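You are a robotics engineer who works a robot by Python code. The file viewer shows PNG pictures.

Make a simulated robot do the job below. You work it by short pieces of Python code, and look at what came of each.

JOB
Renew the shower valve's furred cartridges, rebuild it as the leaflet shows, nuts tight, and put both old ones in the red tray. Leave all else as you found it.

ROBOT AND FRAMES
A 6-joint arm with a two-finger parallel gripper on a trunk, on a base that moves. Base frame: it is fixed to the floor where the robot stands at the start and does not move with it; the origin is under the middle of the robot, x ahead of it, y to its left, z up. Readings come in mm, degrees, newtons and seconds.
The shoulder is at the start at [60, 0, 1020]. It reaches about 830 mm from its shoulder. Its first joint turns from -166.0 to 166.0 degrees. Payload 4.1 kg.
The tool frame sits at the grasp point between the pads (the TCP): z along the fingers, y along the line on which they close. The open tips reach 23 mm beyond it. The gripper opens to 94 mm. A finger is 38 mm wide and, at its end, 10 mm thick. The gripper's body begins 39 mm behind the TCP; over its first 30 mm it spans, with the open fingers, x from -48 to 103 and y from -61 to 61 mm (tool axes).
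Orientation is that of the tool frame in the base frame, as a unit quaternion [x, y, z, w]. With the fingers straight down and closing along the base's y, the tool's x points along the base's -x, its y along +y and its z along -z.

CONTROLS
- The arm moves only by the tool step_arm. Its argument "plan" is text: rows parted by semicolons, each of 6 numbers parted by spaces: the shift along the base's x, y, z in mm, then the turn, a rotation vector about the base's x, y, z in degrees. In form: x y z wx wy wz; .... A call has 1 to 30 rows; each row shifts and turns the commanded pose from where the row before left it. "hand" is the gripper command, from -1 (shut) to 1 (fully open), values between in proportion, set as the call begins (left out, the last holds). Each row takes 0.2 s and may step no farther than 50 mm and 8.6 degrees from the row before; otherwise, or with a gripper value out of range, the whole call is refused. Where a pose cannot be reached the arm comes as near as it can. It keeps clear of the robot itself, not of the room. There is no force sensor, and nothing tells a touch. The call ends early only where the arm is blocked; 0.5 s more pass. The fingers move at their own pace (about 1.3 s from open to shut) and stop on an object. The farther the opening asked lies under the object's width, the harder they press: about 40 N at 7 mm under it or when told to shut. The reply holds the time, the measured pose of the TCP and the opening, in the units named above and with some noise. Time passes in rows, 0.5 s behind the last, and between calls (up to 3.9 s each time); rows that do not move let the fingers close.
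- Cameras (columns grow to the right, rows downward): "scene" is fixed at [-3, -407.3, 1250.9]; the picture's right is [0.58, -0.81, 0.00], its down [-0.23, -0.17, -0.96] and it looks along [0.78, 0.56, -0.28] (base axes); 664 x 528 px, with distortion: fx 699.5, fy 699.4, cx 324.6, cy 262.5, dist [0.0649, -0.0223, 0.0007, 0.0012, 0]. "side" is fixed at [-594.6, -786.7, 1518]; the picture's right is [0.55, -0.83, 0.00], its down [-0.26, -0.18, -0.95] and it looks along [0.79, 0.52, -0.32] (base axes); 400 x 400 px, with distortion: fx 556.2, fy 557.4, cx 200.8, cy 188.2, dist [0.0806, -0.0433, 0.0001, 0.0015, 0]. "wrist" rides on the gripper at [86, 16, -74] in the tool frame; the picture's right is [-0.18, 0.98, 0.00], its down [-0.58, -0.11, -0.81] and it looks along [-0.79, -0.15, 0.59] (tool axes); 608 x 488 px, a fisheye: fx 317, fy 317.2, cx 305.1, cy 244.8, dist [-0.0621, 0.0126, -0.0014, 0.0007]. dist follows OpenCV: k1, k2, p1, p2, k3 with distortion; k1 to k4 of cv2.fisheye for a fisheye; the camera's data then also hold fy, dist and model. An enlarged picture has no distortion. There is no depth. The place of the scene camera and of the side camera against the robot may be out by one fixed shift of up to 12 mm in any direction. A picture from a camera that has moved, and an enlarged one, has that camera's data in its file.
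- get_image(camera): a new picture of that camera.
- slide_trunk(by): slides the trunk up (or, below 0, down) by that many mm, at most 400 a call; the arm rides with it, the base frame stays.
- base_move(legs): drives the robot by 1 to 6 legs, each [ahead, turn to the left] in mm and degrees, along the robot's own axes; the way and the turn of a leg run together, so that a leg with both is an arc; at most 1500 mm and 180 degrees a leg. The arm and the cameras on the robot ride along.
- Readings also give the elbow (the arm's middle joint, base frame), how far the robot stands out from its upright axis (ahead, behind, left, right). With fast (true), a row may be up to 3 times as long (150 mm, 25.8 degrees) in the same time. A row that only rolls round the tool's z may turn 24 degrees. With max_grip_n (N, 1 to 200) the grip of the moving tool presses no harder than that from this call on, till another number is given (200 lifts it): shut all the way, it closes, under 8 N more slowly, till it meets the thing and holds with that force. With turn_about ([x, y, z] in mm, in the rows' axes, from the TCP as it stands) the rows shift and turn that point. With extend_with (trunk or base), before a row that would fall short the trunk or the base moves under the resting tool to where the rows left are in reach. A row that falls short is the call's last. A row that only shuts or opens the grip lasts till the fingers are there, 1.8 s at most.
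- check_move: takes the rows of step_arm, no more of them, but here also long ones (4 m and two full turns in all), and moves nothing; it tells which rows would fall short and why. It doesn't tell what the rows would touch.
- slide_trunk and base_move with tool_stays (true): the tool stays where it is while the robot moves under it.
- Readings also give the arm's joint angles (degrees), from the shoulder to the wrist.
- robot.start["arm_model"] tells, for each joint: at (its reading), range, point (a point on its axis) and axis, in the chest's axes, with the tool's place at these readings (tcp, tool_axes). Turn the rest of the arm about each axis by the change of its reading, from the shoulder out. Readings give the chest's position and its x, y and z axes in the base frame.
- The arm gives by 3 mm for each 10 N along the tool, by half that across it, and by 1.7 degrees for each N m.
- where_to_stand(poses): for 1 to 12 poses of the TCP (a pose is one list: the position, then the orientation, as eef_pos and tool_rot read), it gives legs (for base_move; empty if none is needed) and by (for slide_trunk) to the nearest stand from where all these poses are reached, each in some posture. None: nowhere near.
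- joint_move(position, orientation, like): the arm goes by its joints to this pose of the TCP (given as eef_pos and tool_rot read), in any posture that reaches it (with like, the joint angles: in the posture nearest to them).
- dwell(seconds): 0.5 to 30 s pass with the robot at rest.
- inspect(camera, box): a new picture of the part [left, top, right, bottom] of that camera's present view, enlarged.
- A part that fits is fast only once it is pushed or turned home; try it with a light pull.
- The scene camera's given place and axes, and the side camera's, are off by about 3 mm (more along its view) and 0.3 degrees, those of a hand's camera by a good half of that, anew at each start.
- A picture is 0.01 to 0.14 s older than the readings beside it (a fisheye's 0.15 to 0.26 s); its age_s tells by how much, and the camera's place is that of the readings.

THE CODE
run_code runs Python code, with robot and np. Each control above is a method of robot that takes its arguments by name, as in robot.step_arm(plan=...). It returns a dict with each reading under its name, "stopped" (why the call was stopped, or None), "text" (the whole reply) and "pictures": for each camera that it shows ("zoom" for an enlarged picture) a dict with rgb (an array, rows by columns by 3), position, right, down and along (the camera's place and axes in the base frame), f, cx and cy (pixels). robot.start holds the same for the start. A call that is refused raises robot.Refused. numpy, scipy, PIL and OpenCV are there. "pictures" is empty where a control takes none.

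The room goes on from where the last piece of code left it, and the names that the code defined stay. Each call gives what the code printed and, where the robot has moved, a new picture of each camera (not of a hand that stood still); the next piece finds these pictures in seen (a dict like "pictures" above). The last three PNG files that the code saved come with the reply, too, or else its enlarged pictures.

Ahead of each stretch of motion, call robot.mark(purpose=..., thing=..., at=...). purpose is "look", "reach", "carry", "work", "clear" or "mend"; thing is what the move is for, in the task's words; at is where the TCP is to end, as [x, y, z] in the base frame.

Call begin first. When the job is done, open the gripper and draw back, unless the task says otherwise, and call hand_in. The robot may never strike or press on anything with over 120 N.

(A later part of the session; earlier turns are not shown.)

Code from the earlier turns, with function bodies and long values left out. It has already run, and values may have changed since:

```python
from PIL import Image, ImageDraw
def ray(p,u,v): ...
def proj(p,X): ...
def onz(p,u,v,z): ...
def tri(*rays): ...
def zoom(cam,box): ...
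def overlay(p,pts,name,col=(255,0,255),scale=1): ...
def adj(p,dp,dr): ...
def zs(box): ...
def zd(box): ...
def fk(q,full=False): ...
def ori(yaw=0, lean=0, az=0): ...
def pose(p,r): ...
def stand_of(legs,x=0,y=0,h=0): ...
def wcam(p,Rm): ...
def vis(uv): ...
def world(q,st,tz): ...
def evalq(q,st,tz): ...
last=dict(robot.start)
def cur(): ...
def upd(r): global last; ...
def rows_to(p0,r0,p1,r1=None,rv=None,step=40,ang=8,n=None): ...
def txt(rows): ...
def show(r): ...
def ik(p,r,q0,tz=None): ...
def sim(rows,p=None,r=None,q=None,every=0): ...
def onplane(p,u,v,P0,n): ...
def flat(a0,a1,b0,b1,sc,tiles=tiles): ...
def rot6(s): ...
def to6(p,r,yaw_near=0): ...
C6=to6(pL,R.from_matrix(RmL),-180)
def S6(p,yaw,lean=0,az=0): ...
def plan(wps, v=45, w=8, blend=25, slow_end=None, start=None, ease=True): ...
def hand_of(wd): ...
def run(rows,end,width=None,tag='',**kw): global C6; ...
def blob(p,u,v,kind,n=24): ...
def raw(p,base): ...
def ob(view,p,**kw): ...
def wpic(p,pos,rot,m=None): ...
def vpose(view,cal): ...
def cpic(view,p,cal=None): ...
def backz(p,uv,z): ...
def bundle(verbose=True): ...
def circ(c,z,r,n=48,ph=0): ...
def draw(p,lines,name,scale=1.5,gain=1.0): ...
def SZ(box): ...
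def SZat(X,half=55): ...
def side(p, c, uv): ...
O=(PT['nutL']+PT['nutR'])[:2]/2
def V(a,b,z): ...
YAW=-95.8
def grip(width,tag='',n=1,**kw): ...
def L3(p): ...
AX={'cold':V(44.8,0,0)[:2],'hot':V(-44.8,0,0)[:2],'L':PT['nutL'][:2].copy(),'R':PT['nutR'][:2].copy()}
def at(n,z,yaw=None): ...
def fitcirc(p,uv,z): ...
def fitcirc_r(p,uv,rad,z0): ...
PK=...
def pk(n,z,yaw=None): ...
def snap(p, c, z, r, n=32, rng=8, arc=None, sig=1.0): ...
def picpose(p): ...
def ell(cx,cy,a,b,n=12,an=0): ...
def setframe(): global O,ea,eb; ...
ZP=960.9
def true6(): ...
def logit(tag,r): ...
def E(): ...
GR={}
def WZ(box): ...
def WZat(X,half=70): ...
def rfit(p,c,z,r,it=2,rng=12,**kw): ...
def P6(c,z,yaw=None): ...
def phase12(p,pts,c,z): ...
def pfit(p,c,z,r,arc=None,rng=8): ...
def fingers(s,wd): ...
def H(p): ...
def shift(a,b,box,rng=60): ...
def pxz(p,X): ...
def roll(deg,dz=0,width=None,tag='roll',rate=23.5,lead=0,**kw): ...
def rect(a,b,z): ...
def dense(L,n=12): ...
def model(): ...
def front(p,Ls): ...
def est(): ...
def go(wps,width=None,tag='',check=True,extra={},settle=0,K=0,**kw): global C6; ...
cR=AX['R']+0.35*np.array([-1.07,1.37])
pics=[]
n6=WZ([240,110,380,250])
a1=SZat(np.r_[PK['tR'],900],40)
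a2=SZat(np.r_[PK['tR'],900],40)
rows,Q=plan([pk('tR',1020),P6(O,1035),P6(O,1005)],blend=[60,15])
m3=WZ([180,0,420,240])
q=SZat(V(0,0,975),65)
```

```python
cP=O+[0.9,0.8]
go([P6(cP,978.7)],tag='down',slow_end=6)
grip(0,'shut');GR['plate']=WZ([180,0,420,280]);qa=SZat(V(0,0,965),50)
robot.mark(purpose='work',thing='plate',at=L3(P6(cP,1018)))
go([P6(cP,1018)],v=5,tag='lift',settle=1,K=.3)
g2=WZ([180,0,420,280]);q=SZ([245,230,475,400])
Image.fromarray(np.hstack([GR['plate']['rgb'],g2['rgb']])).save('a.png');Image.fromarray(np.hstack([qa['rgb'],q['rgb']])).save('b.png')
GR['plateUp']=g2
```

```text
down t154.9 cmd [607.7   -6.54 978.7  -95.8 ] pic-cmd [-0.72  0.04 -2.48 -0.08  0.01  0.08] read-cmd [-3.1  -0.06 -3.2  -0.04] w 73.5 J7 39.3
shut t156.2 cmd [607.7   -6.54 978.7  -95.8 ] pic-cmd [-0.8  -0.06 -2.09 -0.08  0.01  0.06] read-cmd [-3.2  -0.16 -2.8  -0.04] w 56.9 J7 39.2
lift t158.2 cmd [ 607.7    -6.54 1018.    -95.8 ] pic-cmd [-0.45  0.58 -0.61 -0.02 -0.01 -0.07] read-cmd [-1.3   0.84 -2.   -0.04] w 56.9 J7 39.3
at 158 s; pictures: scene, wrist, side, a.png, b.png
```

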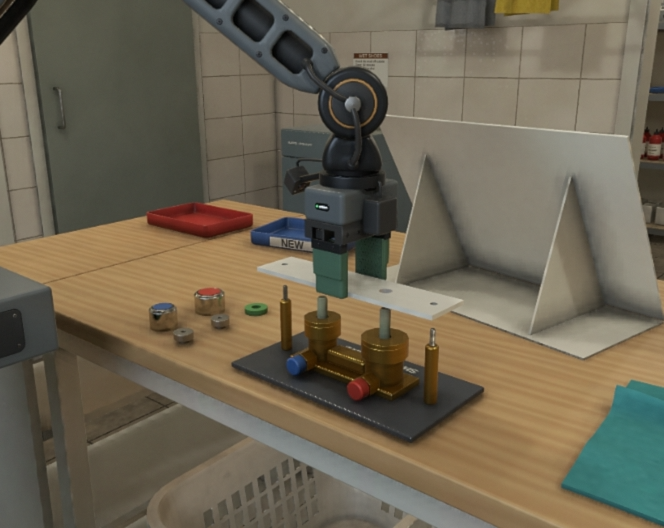

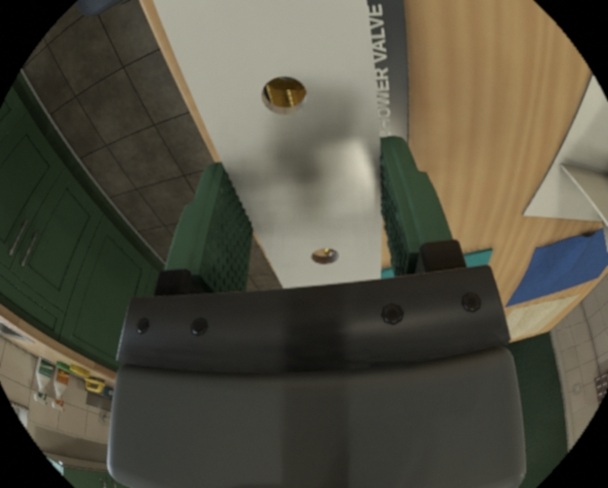

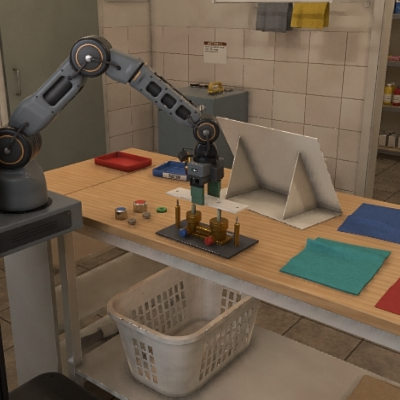

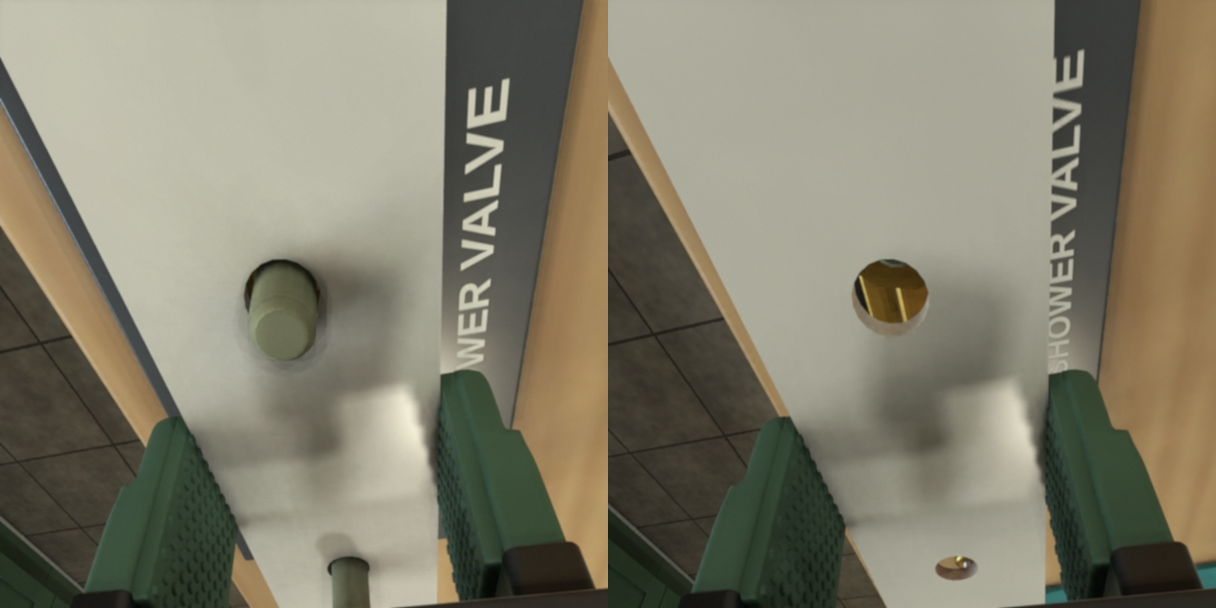

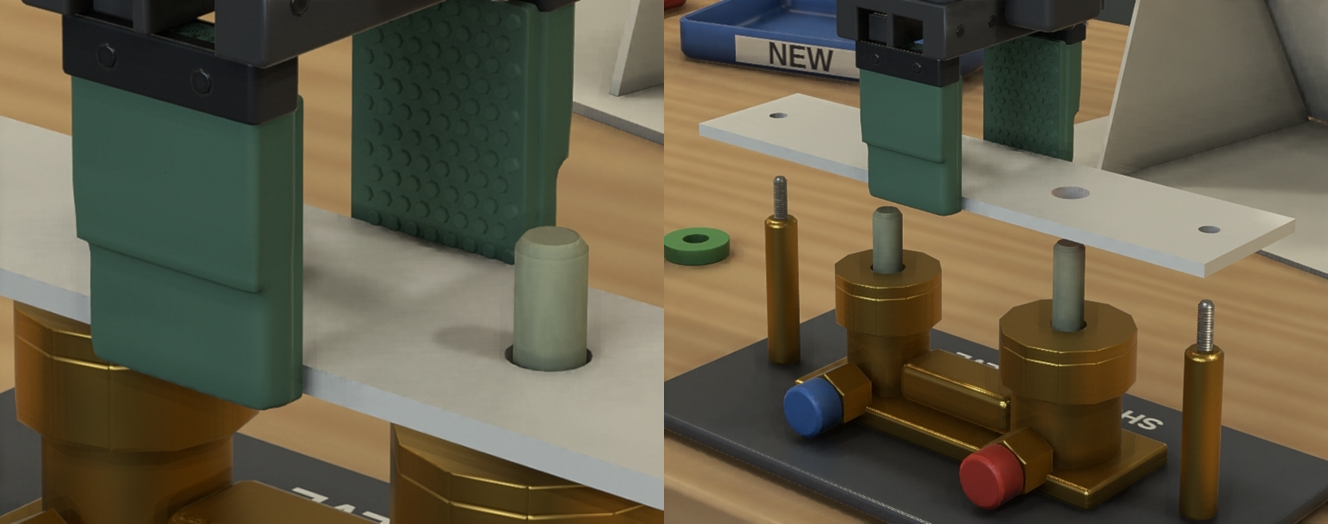

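```python
PK['plate']=V(55,135,0)[:2]
robot.mark(purpose='carry',thing='plate',at=L3(pk('plate',905)))
go([P6(cP,1028),pk('plate',1020),pk('plate',905)],tag='park',blend=[8,30],slow_end=5)
GR['plateP0']=WZ([180,0,420,280])
robot.mark(purpose='clear',thing='plate',at=L3(pk('plate',960)))
grip(70,'open');GR['plateP']=WZ([180,0,420,280])
qC=SZat(np.r_[AX['cold'],945],45);qH=SZat(np.r_[AX['hot'],945],50)
draw(qC,[circ(AX['cold'],951,22),circ(AX['cold'],929,22),circ(AX['cold'],973,4.5),circ(AX['L'],955.9,7)],'a.png',gain=1.4)
draw(qH,[circ(AX['hot'],951,26),circ(AX['hot'],929,26),circ(AX['hot'],981,4.5),circ(AX['R'],955.9,7)],'b.png',gain=1.4)
Image.fromarray(np.hstack([GR['plateP0']['rgb'],GR['plateP']['rgb']])).save('c.png')
```

```text
park t160.8 cmd [746.75  33.46 905.   -95.8 ] pic-cmd [ 0.74 -0.6  -1.06 -0.06 -0.09  0.02] read-cmd [-1.75  0.24 -1.2  -0.04] w 56.9 J7 53.4
open t161.8 cmd [746.75  33.46 905.   -95.8 ] pic-cmd [ 0.77 -0.61 -1.06 -0.06 -0.1  -0.01] read-cmd [-1.75  0.14 -1.2  -0.04] w 69.9 J7 53.4
at 162 s; pictures: scene, wrist, side, a.png, b.png, c.png
```

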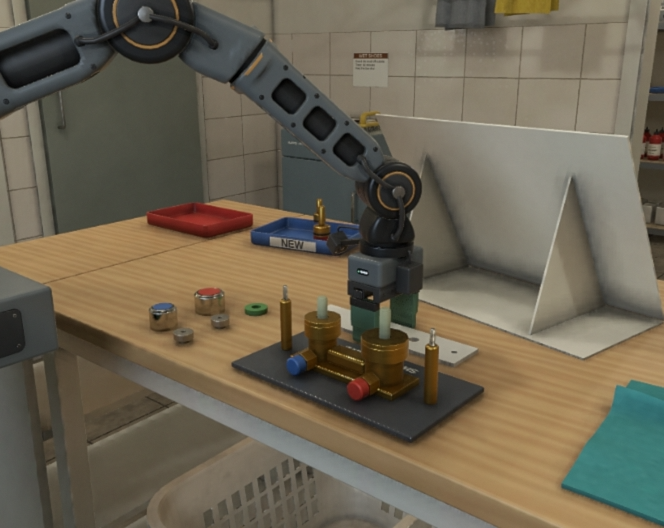

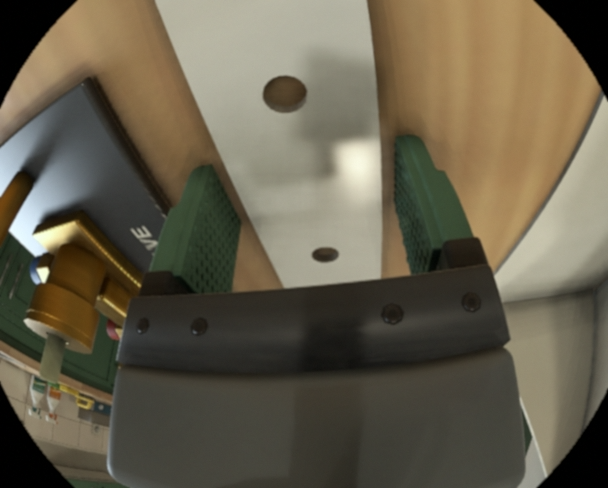

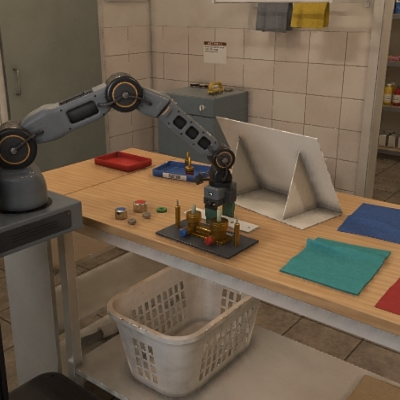

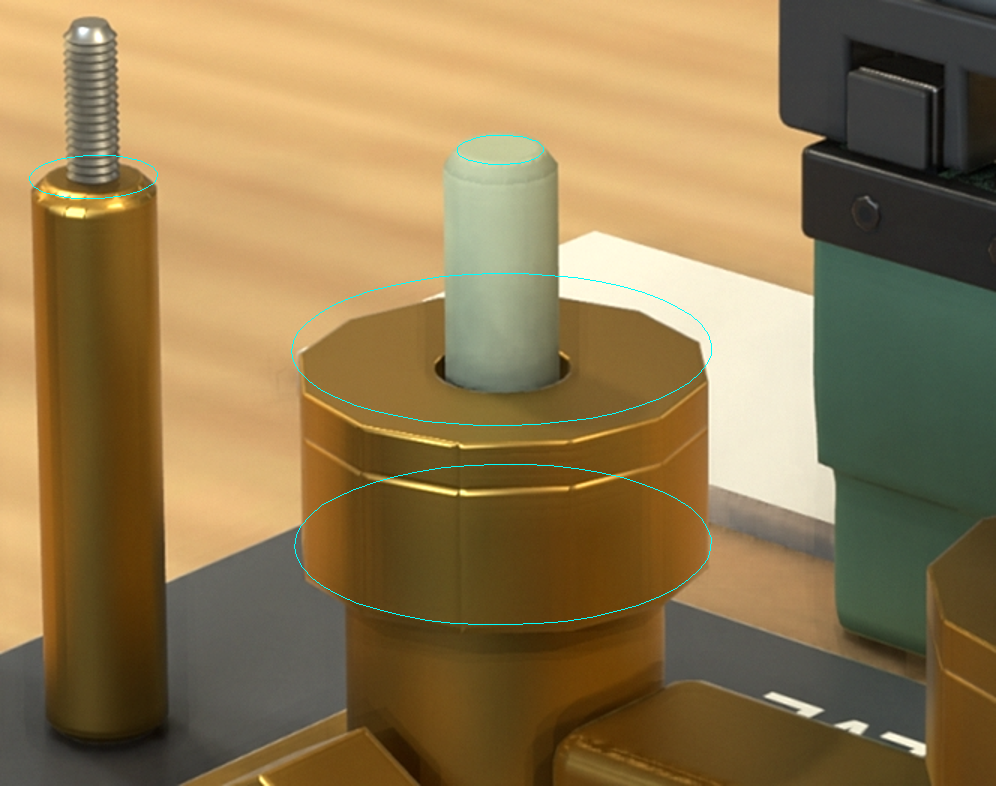

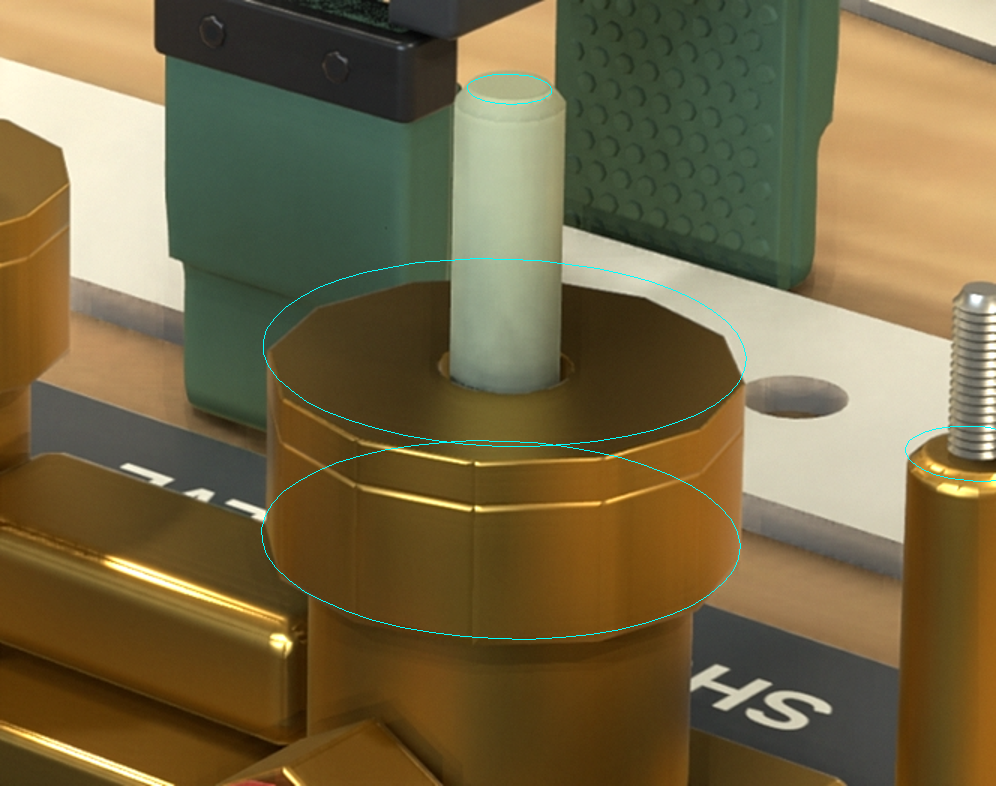

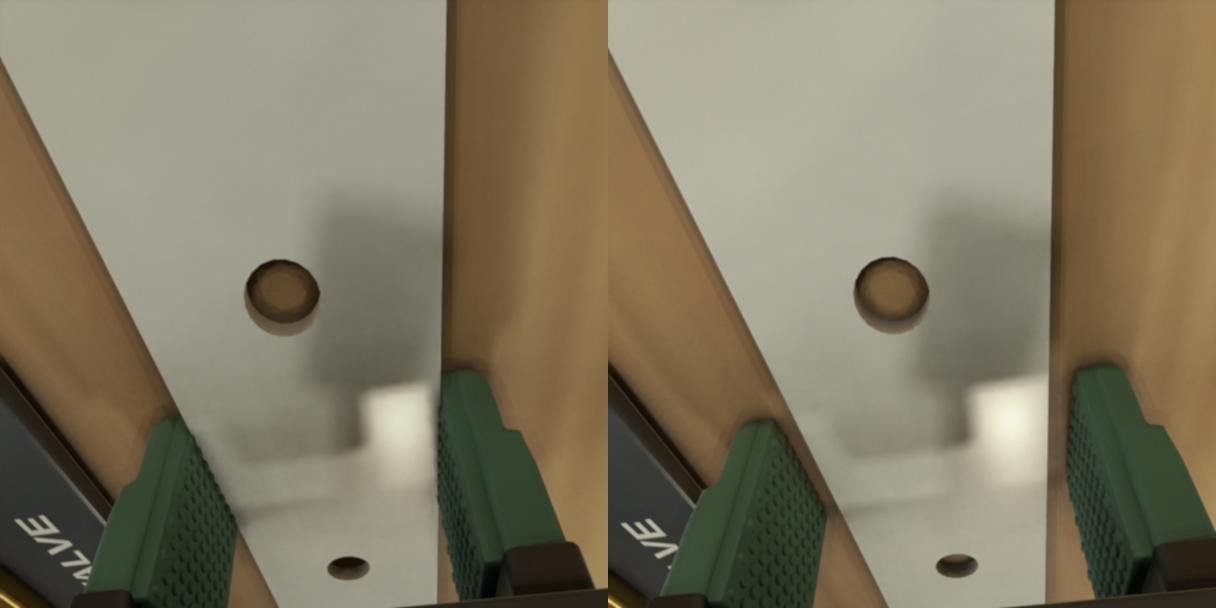

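```python
for n in AX: AX[n]=AX[n]+[.5,.7]
O=O+[.5,.7]
robot.mark(purpose='reach',thing='cold cap nut',at=L3(at('cold',954)))
rows,Q=plan([pk('plate',950),pk('plate',1040,-130),at('cold',1040,-190),at('cold',1000,-201)],blend=[10,40,15],w=8.4)
run(rows+[np.zeros(6)],Q[-1],tag='pre cold');C6[:3]+=.4*(est()-C6)[:3]
g=WZat(np.r_[AX['cold'],950],70);xc,rs=pfit(g,AX['cold'],948.4,21.6,rng=16);xc,rs=pfit(g,xc,948.4,21.5,rng=7);print(xc,rs,xc[:2]-AX['cold'])
draw(g,[circ(xc,948.4,xc[3]/np.cos(np.pi/12),12,xc[2]+15),circ(xc,973,4.5)],'a.png',gain=1.3)
q=SZat(np.r_[AX['cold'],975],60);draw(q,fingers(C6,last['grip_width'])+[circ(AX['cold'],948.6,21.7)],'b.png')
```

```text
pre cold t165.4 cmd [ 611.92   37.98 1000.   -201.  ] pic-cmd [ 0.55 -0.46 -2.49 -0.35  0.31  0.12] read-cmd [-1.42 -0.98 -2.7  -0.32] w 70.0 J7 148.1
[610.56  36.98   9.28  21.36] 0.03263579352678825 [-1.36 -0.99]
at 165 s; pictures: scene, wrist, side, a.png, b.png
```

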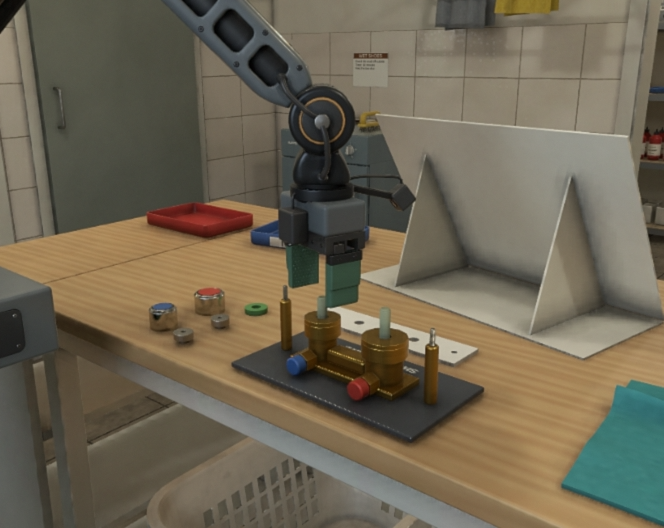

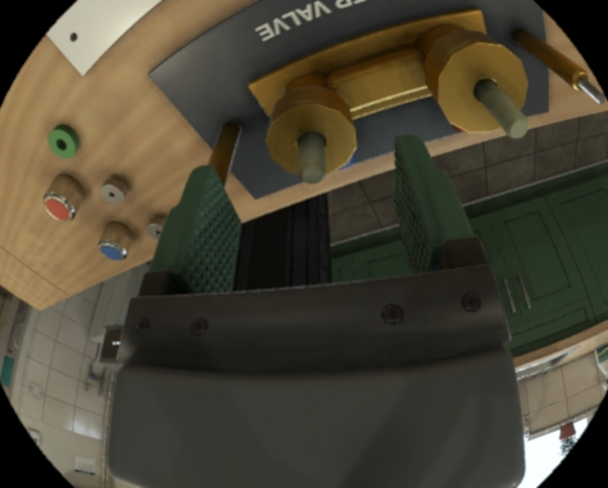

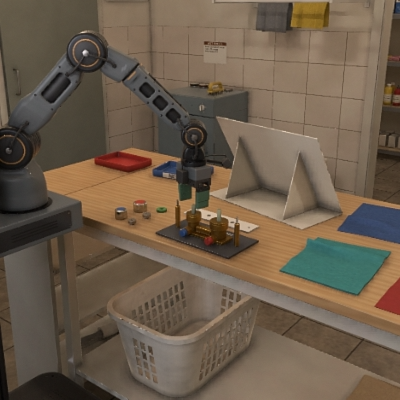

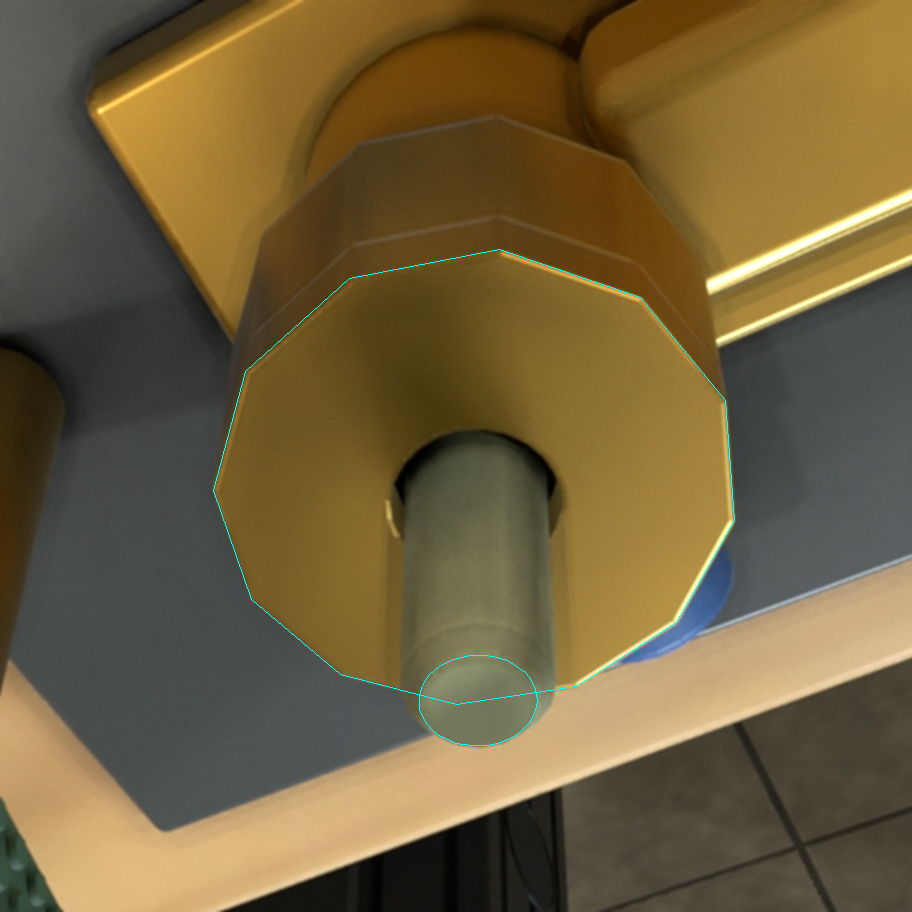

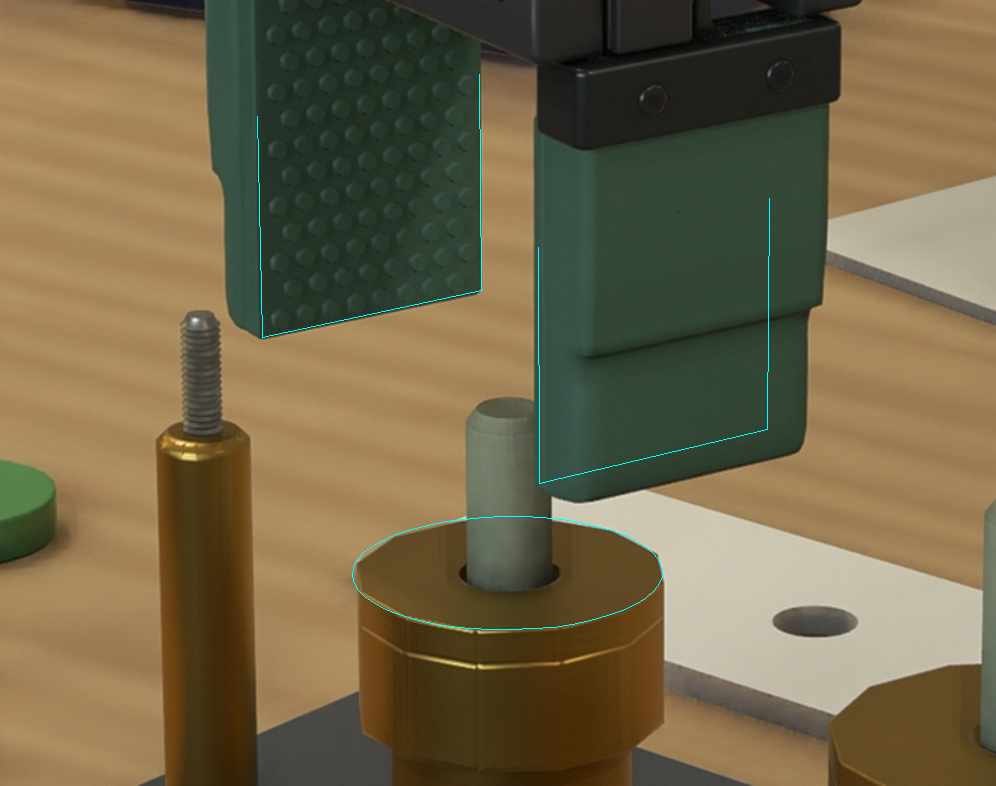

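```python
cC=np.array([610.8,37.1])
go([P6(cC,954,-200.8)],width=52,tag='down',slow_end=6)
n0=WZ([220,90,420,290]);s0=SZ([225,300,495,445])
robot.mark(purpose='work',thing='cold cap nut',at=L3(P6(cC,956)))
roll(25,0.1,width=0,lead=1,rate=12,tag='crack')
n1=WZ([220,90,420,290]);s1_=SZ([225,300,495,445])
print(shift(s0,s1_,(20,200,120,300),15),shift(s0,s1_,(400,380,520,470),15))
Image.fromarray(np.hstack([n0['rgb'],n1['rgb']])).save('a.png');Image.fromarray(np.hstack([s0['rgb'],s1_['rgb']])).save('b.png')
```

```text
down t166.7 cmd [ 610.8   37.1  954.  -200.8] pic-cmd [ 1.35 -0.61 -1.31 -0.44  0.25  0.07] read-cmd [-1.1  0.4 -2.4 -0.4] w 51.9 J7 147.9
crack t168.3 cmd [ 610.8   37.1  954.1 -175.8] pic-cmd [ 2.25  0.01 -1.44 -0.12  0.21 -0.05] read-cmd [-1.    0.5  -2.5  -0.07] w 41.9 J7 122.5
[-0.04  0.    1.  ] [ 0. -0.  1.]
at 168 s; pictures: scene, wrist, side, a.png, b.png
```

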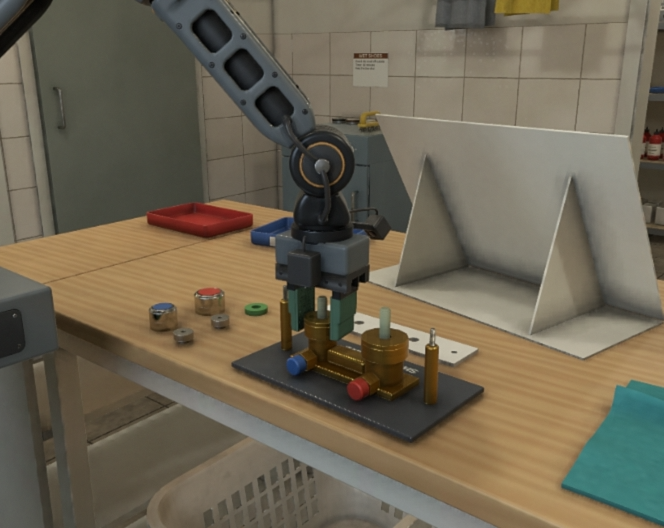

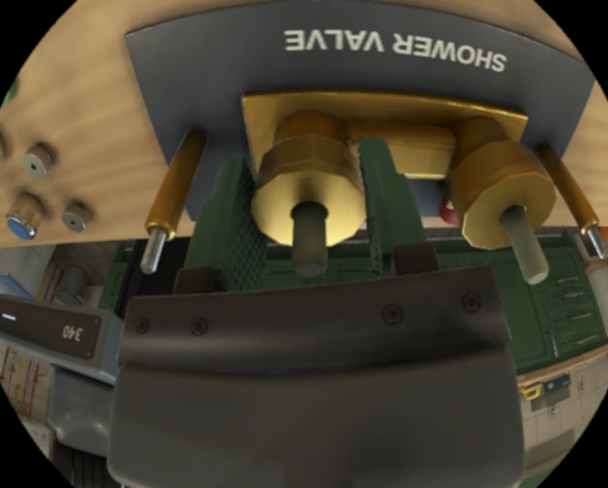

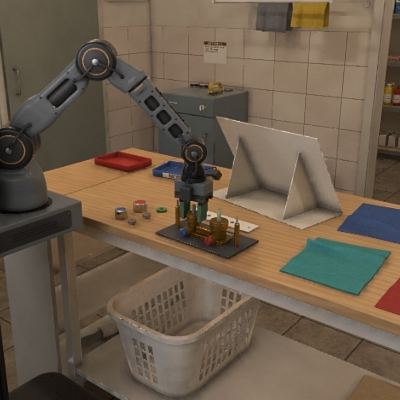

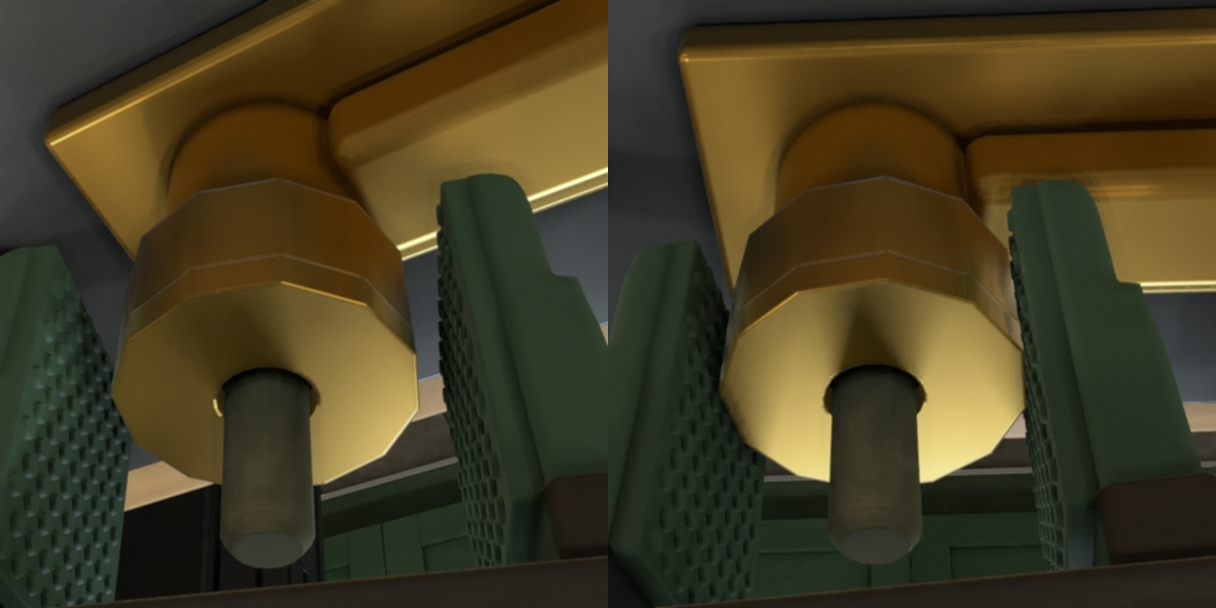

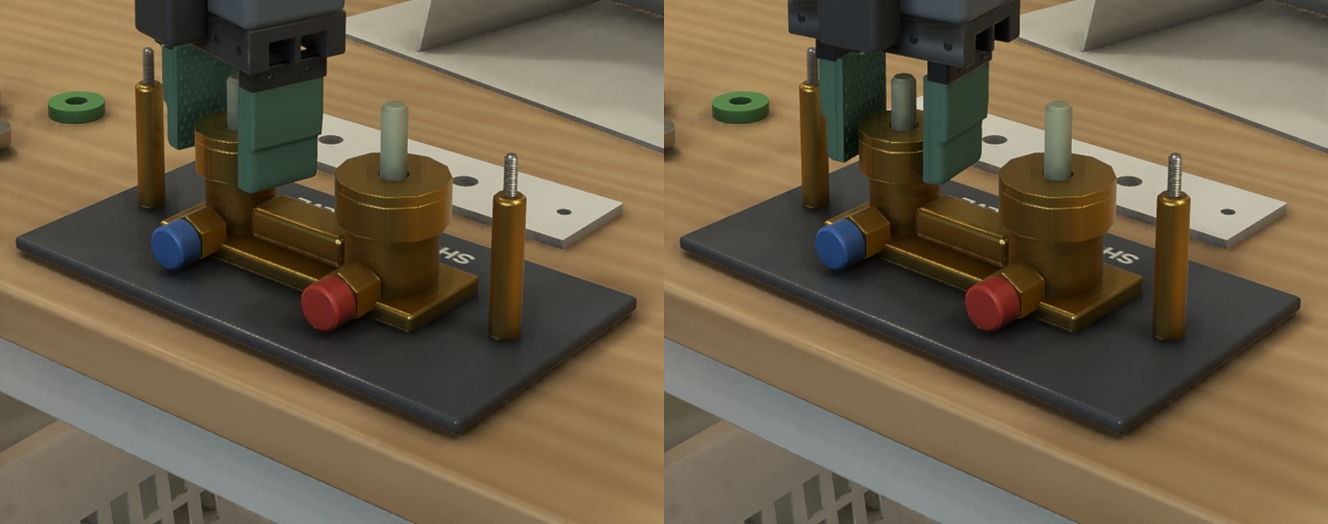

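```python
roll(290,1.5,tag='stroke 0')
n2=WZ([220,90,420,290])
def tipz(p,uv,c):
    return side(H(p),c,uv)
x_,rs=pfit(H(n2),(0,0),-5,21.6,rng=12);print(x_,rs)
x1_,rs=pfit(H(n1),(0,0),-5,21.6,rng=12);print(x1_,rs)
Image.fromarray(np.hstack([n1['rgb'],n2['rgb']])).save('a.png')
q=SZat(np.r_[AX['cold'],945],45);draw(q,fingers(C6,last['grip_width'])+[circ(cC,928.2,21.7)],'b.png',gain=1.3)
print(shift(n1,n2,(215,520,320,575),50),shift(n1,n2,(200,260,360,310),30))
```

```text
stroke 0 t171.5 cmd [610.8  37.1 955.6 114.2] pic-cmd [ 1.63 -1.23 -1.59 -0.26 -0.02 -0.15] read-cmd [ 0.3  -0.4  -2.9  -0.21] w 41.9 J7 -167.5
[ 0.96 -0.29 29.52 21.49] 0.20704109881037702
[ 1.34 -0.21  0.76 21.12] 0.13833235191947146
[15.   15.    0.09] [10.74 -1.93  0.32]
at 171 s; pictures: scene, wrist, side, a.png, b.png
```

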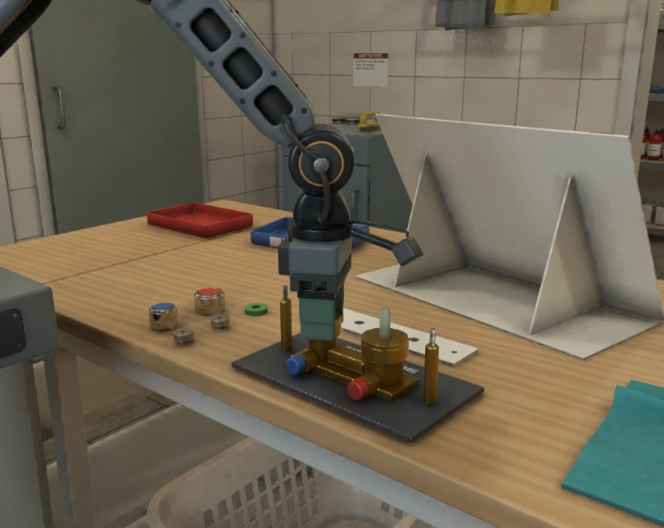

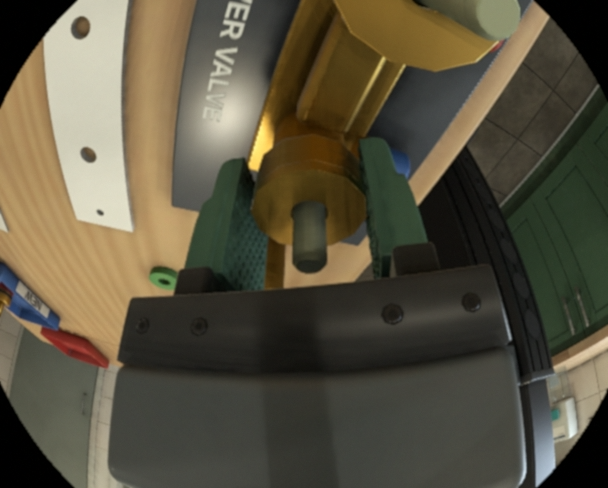

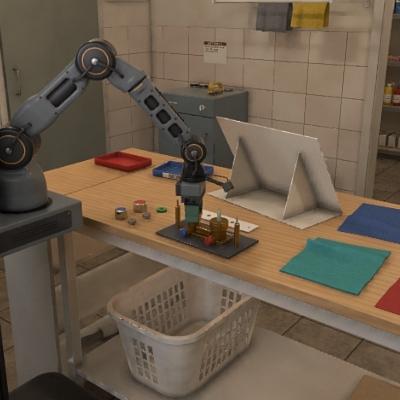

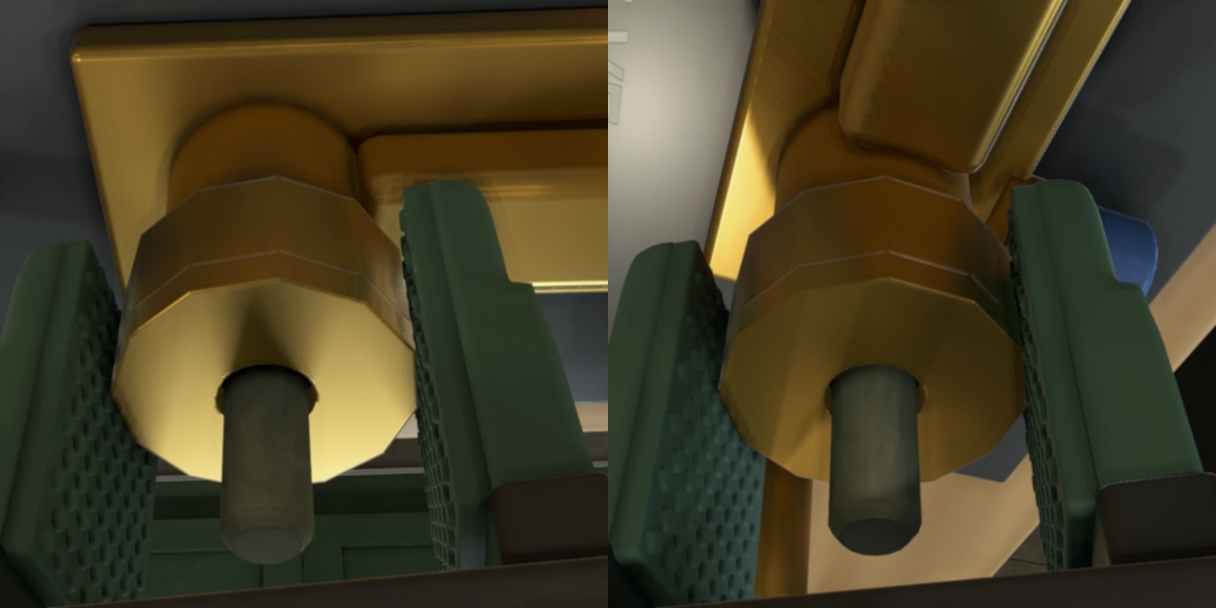

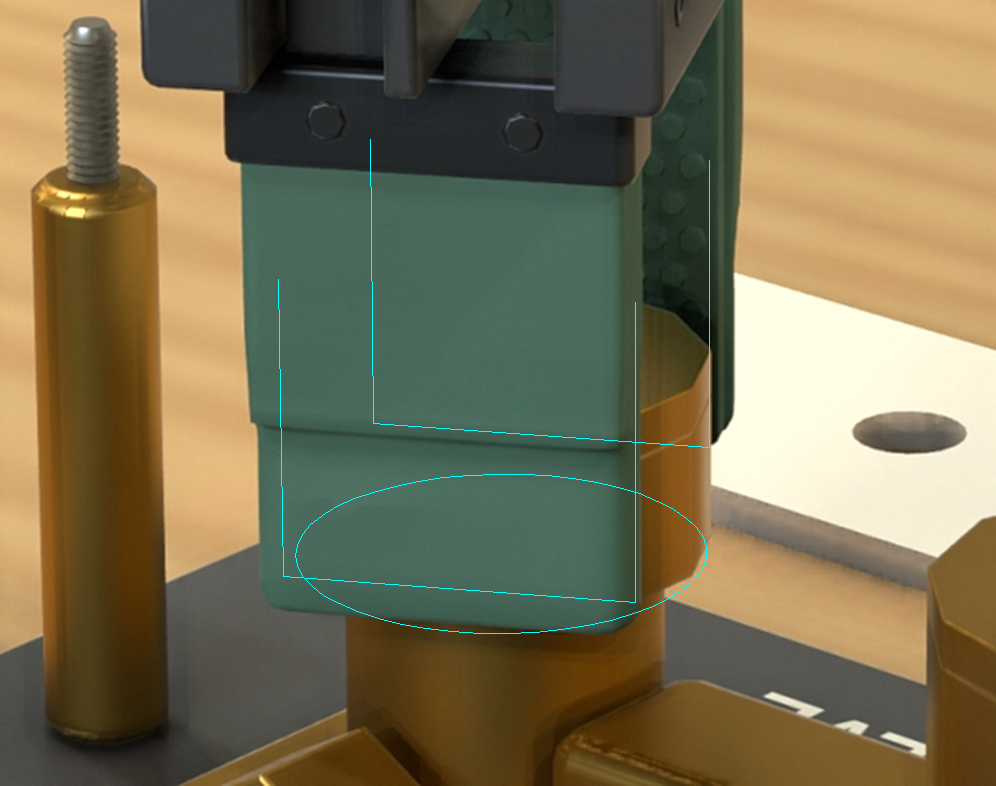

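```python
def stemrel(a,b,tipbox,holebox):
    s1=shift(a,b,tipbox,70);s2=shift(a,b,holebox,30);return (s2[1]-s1[1]),s1,s2
def anchor(K): C6[:3]+=K*(est()-C6)[:3]
def rollto(deg,target,**kw):
    # roll by deg; only the height may change in such rows
    return roll(deg,target-C6[2],**kw)
prev=n2;pics=[n2['rgb'][250:,150:400]];turnedC=315;tipv=555
for k in range(1,4):
    zg=954+1.5*turnedC/360
    rollto(-330,zg,width=50,lead=1,tag='back');C6[2]+=.5*(est()-C6)[2]
    roll(330,3.6,width=0,lead=1,tag='stroke %d'%k);turnedC+=330
    n=WZ([220,90,420,290]);d,a,b=stemrel(prev,n,(215,int(tipv)-40,320,int(tipv)+10),(190,345,345,400));tipv+=a[1];print('  stem sank px',d,a,b);prev=n;pics.append(n['rgb'][250:,150:400])
    if d>15: break
Image.fromarray(np.hstack(pics)).save('a.png')
```

```text
back t175.6 cmd [ 610.8    37.1   955.31 -215.8 ] pic-cmd [ 0.72 -0.15 -2.89 -0.42  0.25  0.04] read-cmd [-2.3   1.   -2.81 -0.31] w 50.3 J7 162.7
stroke 1 t179.8 cmd [610.8   37.1  958.04 114.2 ] pic-cmd [ 0.11  0.06 -1.98 -0.08  0.18 -0.04] read-cmd [-1.8   0.5  -4.54 -0.12] w 42.3 J7 -167.8
  stem sank px 6.507817625999451 [-1.35 -6.38  1.  ] [-1.    0.13  0.98]
back t183.8 cmd [ 610.8    37.1   956.69 -215.8 ] pic-cmd [ 0.06 -1.66 -0.48 -0.56  0.21 -0.02] read-cmd [-2.7   0.3  -1.39 -0.56] w 50.2 J7 162.7
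stroke 2 t188.0 cmd [610.8   37.1  960.37 114.2 ] pic-cmd [-0.18 -0.89 -1.85 -0.17  0.19 -0.17] read-cmd [-0.6   0.9  -2.97  0.04] w 42.9 J7 -167.7
  stem sank px 11.230462588369846 [ -0.32 -20.01   0.99] [ 0.62 -8.78  0.98]
back t192.6 cmd [ 610.8    37.1   958.06 -215.8 ] pic-cmd [ 0.82 -1.16  0.85 -0.48 -0.12 -0.06] read-cmd [-1.5  -0.2  -0.76 -0.45] w 50.2 J7 162.8
stroke 3 t197.2 cmd [610.8   37.1  962.23 114.2 ] pic-cmd [-0.14 -0.05  0.08 -0.11  0.01  0.27] read-cmd [-1.5   1.4   0.17 -0.12] w 42.1 J7 -167.1
  stem sank px 27.36636869609356 [ -7.75 -29.41   0.96] [-4.51 -2.04  0.94]
at 197 s; pictures: scene, wrist, side, a.png
```

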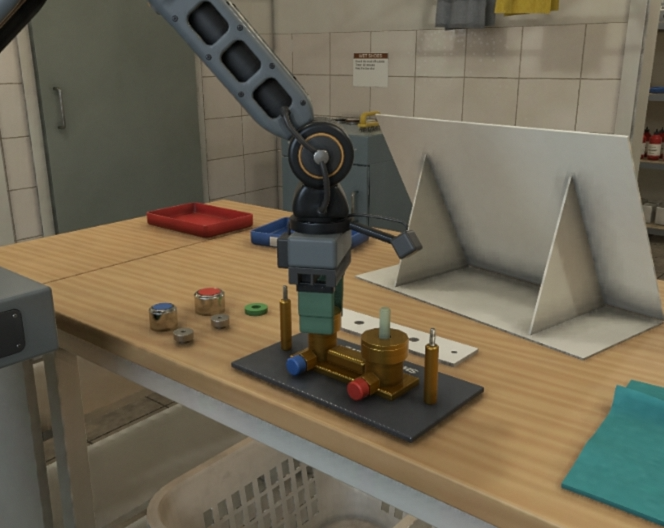

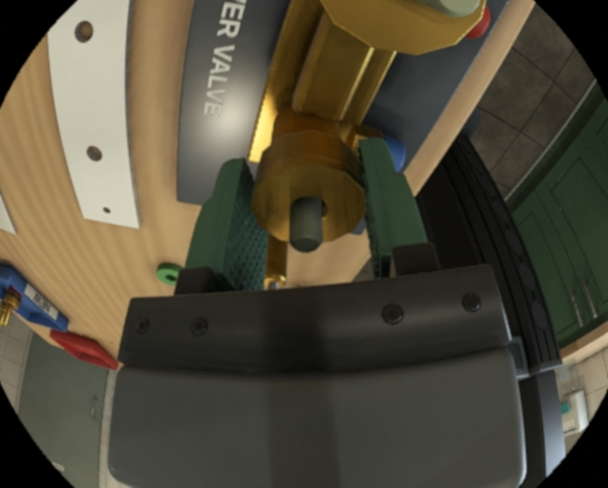

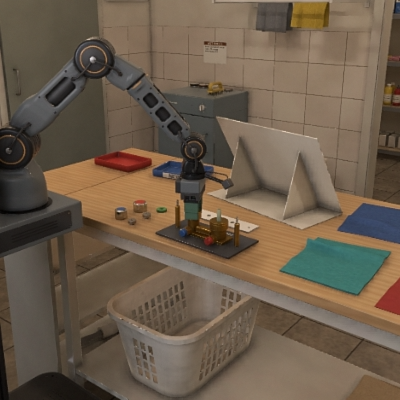

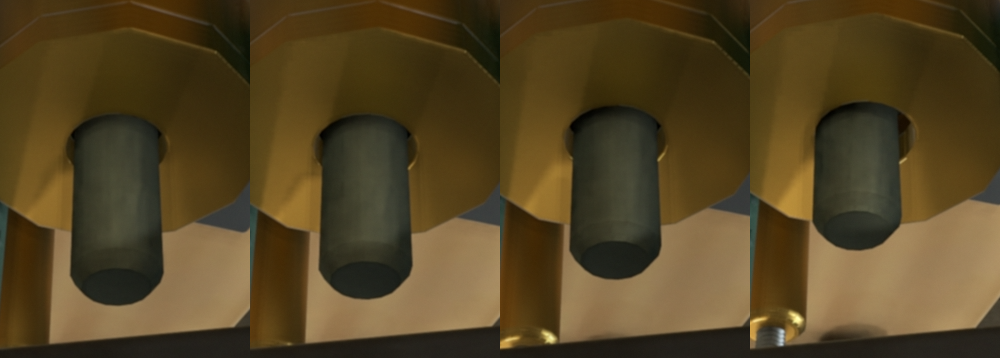

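```python
anchor(.5)
go([P6(C6,1016,114.2)],v=9,tag='lift',settle=1,K=.3)
n6=WZ([220,90,420,290]);q=SZat(np.r_[AX['cold'],965],65);GR['capC']=n6
for z in(-6,-7,-8): print(z,pfit(H(n6),(0,0),z,21.6,rng=12))
draw(q,fingers(C6,last['grip_width'])+[circ(C6,C6[2]-27.5,21.7)],'a.png',gain=1.4)
Image.fromarray(n6['rgb']).save('b.png')
```

```text
lift t198.8 cmd [ 610.87   37.36 1016.    114.2 ] pic-cmd [ 0.79 -0.11  0.18 -0.3  -0.12  0.18] read-cmd [-2.87  0.14 -1.3  -0.28] w 42.1 J7 -167.0
-6 (array([-0.35, -0.12,  0.42, 21.41]), np.float64(0.13582822976694686))
-7 (array([ 0.71, -0.32,  0.81, 21.66]), np.float64(0.16133882522818865))
-8 (array([ 1.81, -0.51,  0.45, 21.96]), np.float64(0.16434323484157076))
at 199 s; pictures: scene, wrist, side, a.png, b.png
```

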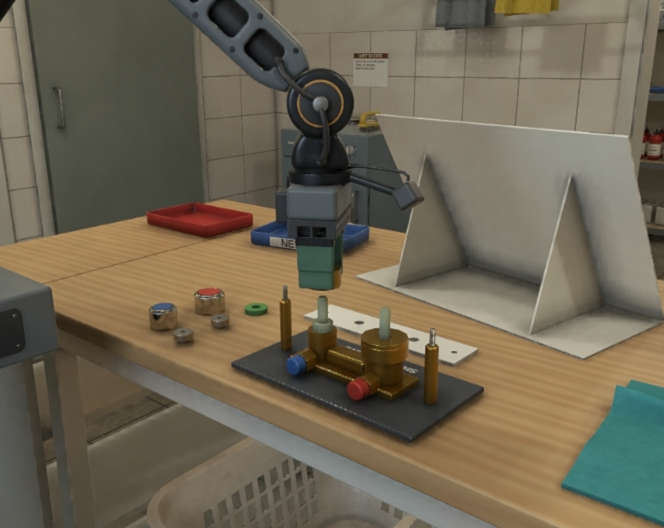

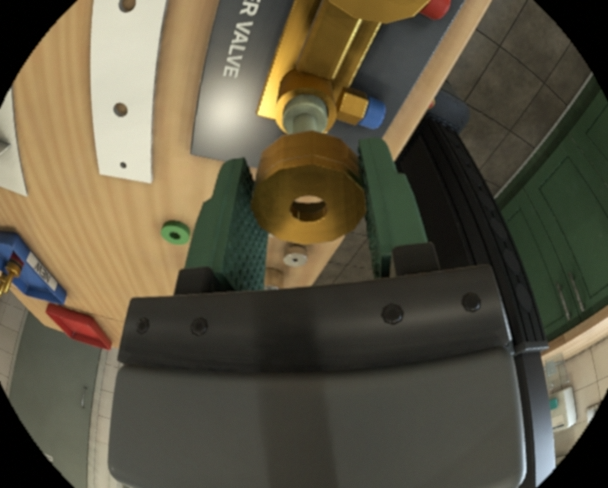

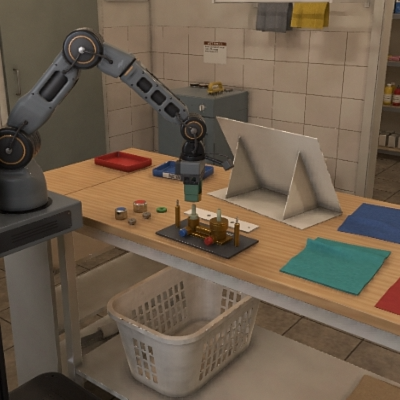

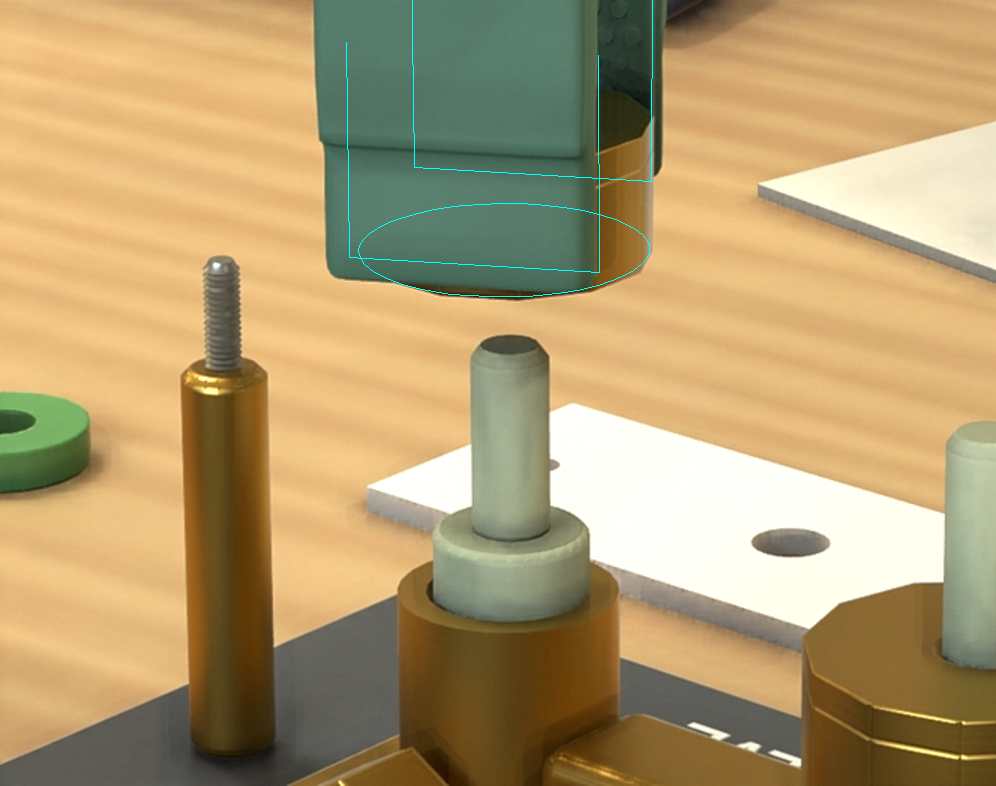

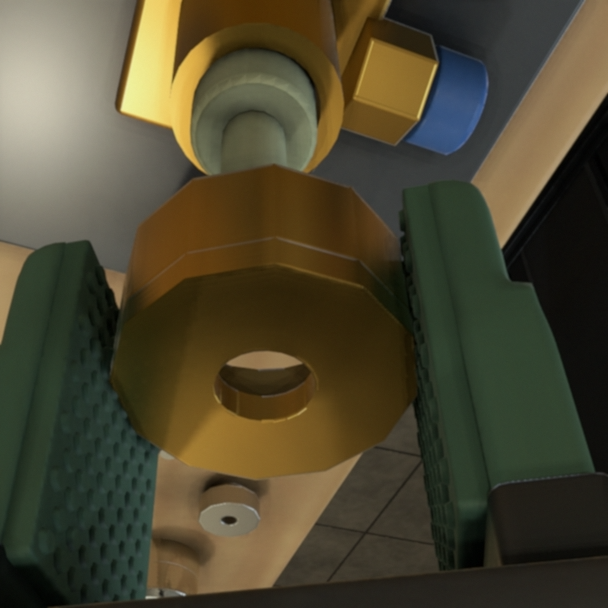

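```python
qColdIn=q
robot.mark(purpose='carry',thing='cold cap nut',at=L3(pk('capC',909.5)))
go([P6(C6,1030,100),pk('capC',1025,-60),pk('capC',965,YAW),pk('capC',909.5)],tag='park',blend=[10,40,15],slow_end=5,w=8.4)
robot.mark(purpose='clear',thing='cold cap nut',at=L3(pk('capC',960)))
grip(58,'open');GR['capCP']=WZ([220,90,420,290])
robot.mark(purpose='reach',thing='hot cap nut',at=L3(at('hot',954)))
go([pk('capC',960),pk('capC',1040,-125),at('hot',1045,-195),at('hot',1006,-200.8)],blend=[10,50,15],w=8.4,settle=1,K=.4,tag='pre hot')
g=WZat(np.r_[AX['hot'],950],75);xh,rs=pfit(g,AX['hot'],948.4,25.6,rng=16);xh,rs=pfit(g,xh,948.4,25.5,rng=7);print(xh,rs,xh[:2]-AX['hot'])
draw(g,[circ(xh,948.4,xh[3]/np.cos(np.pi/12),12,xh[2]+15),circ(xh,981,4.5)],'a.png',gain=1.3)
q=SZat(np.r_[AX['hot'],975],65);draw(q,fingers(C6,last['grip_width'])+[circ(xh,948.6,25.7)],'b.png')
```

```text
park t205.0 cmd [575.81 178.85 909.5  -95.8 ] pic-cmd [-1.45 -0.66 -0.26 -0.33  0.3  -0.05] read-cmd [-2.31 -0.45 -0.9  -0.2 ] w 42.1 J7 51.5
open t205.7 cmd [575.81 178.85 909.5  -95.8 ] pic-cmd [ 0.94 -1.73  0.11 -0.37  0.15 -0.16] read-cmd [-1.31 -0.65 -0.7  -0.2 ] w 58.0 J7 51.4
pre hot t209.5 cmd [ 602.68  -51.25 1006.   -200.8 ] pic-cmd [ 0.05 -0.34 -1.66 -0.18  0.29  0.16] read-cmd [-1.98 -0.25 -1.3  -0.18] w 58.0 J7 141.2
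[602.4  -52.95   9.32  25.13] 0.04539600617703776 [-0.28 -1.7 ]
at 210 s; pictures: scene, wrist, side, a.png, b.png
```

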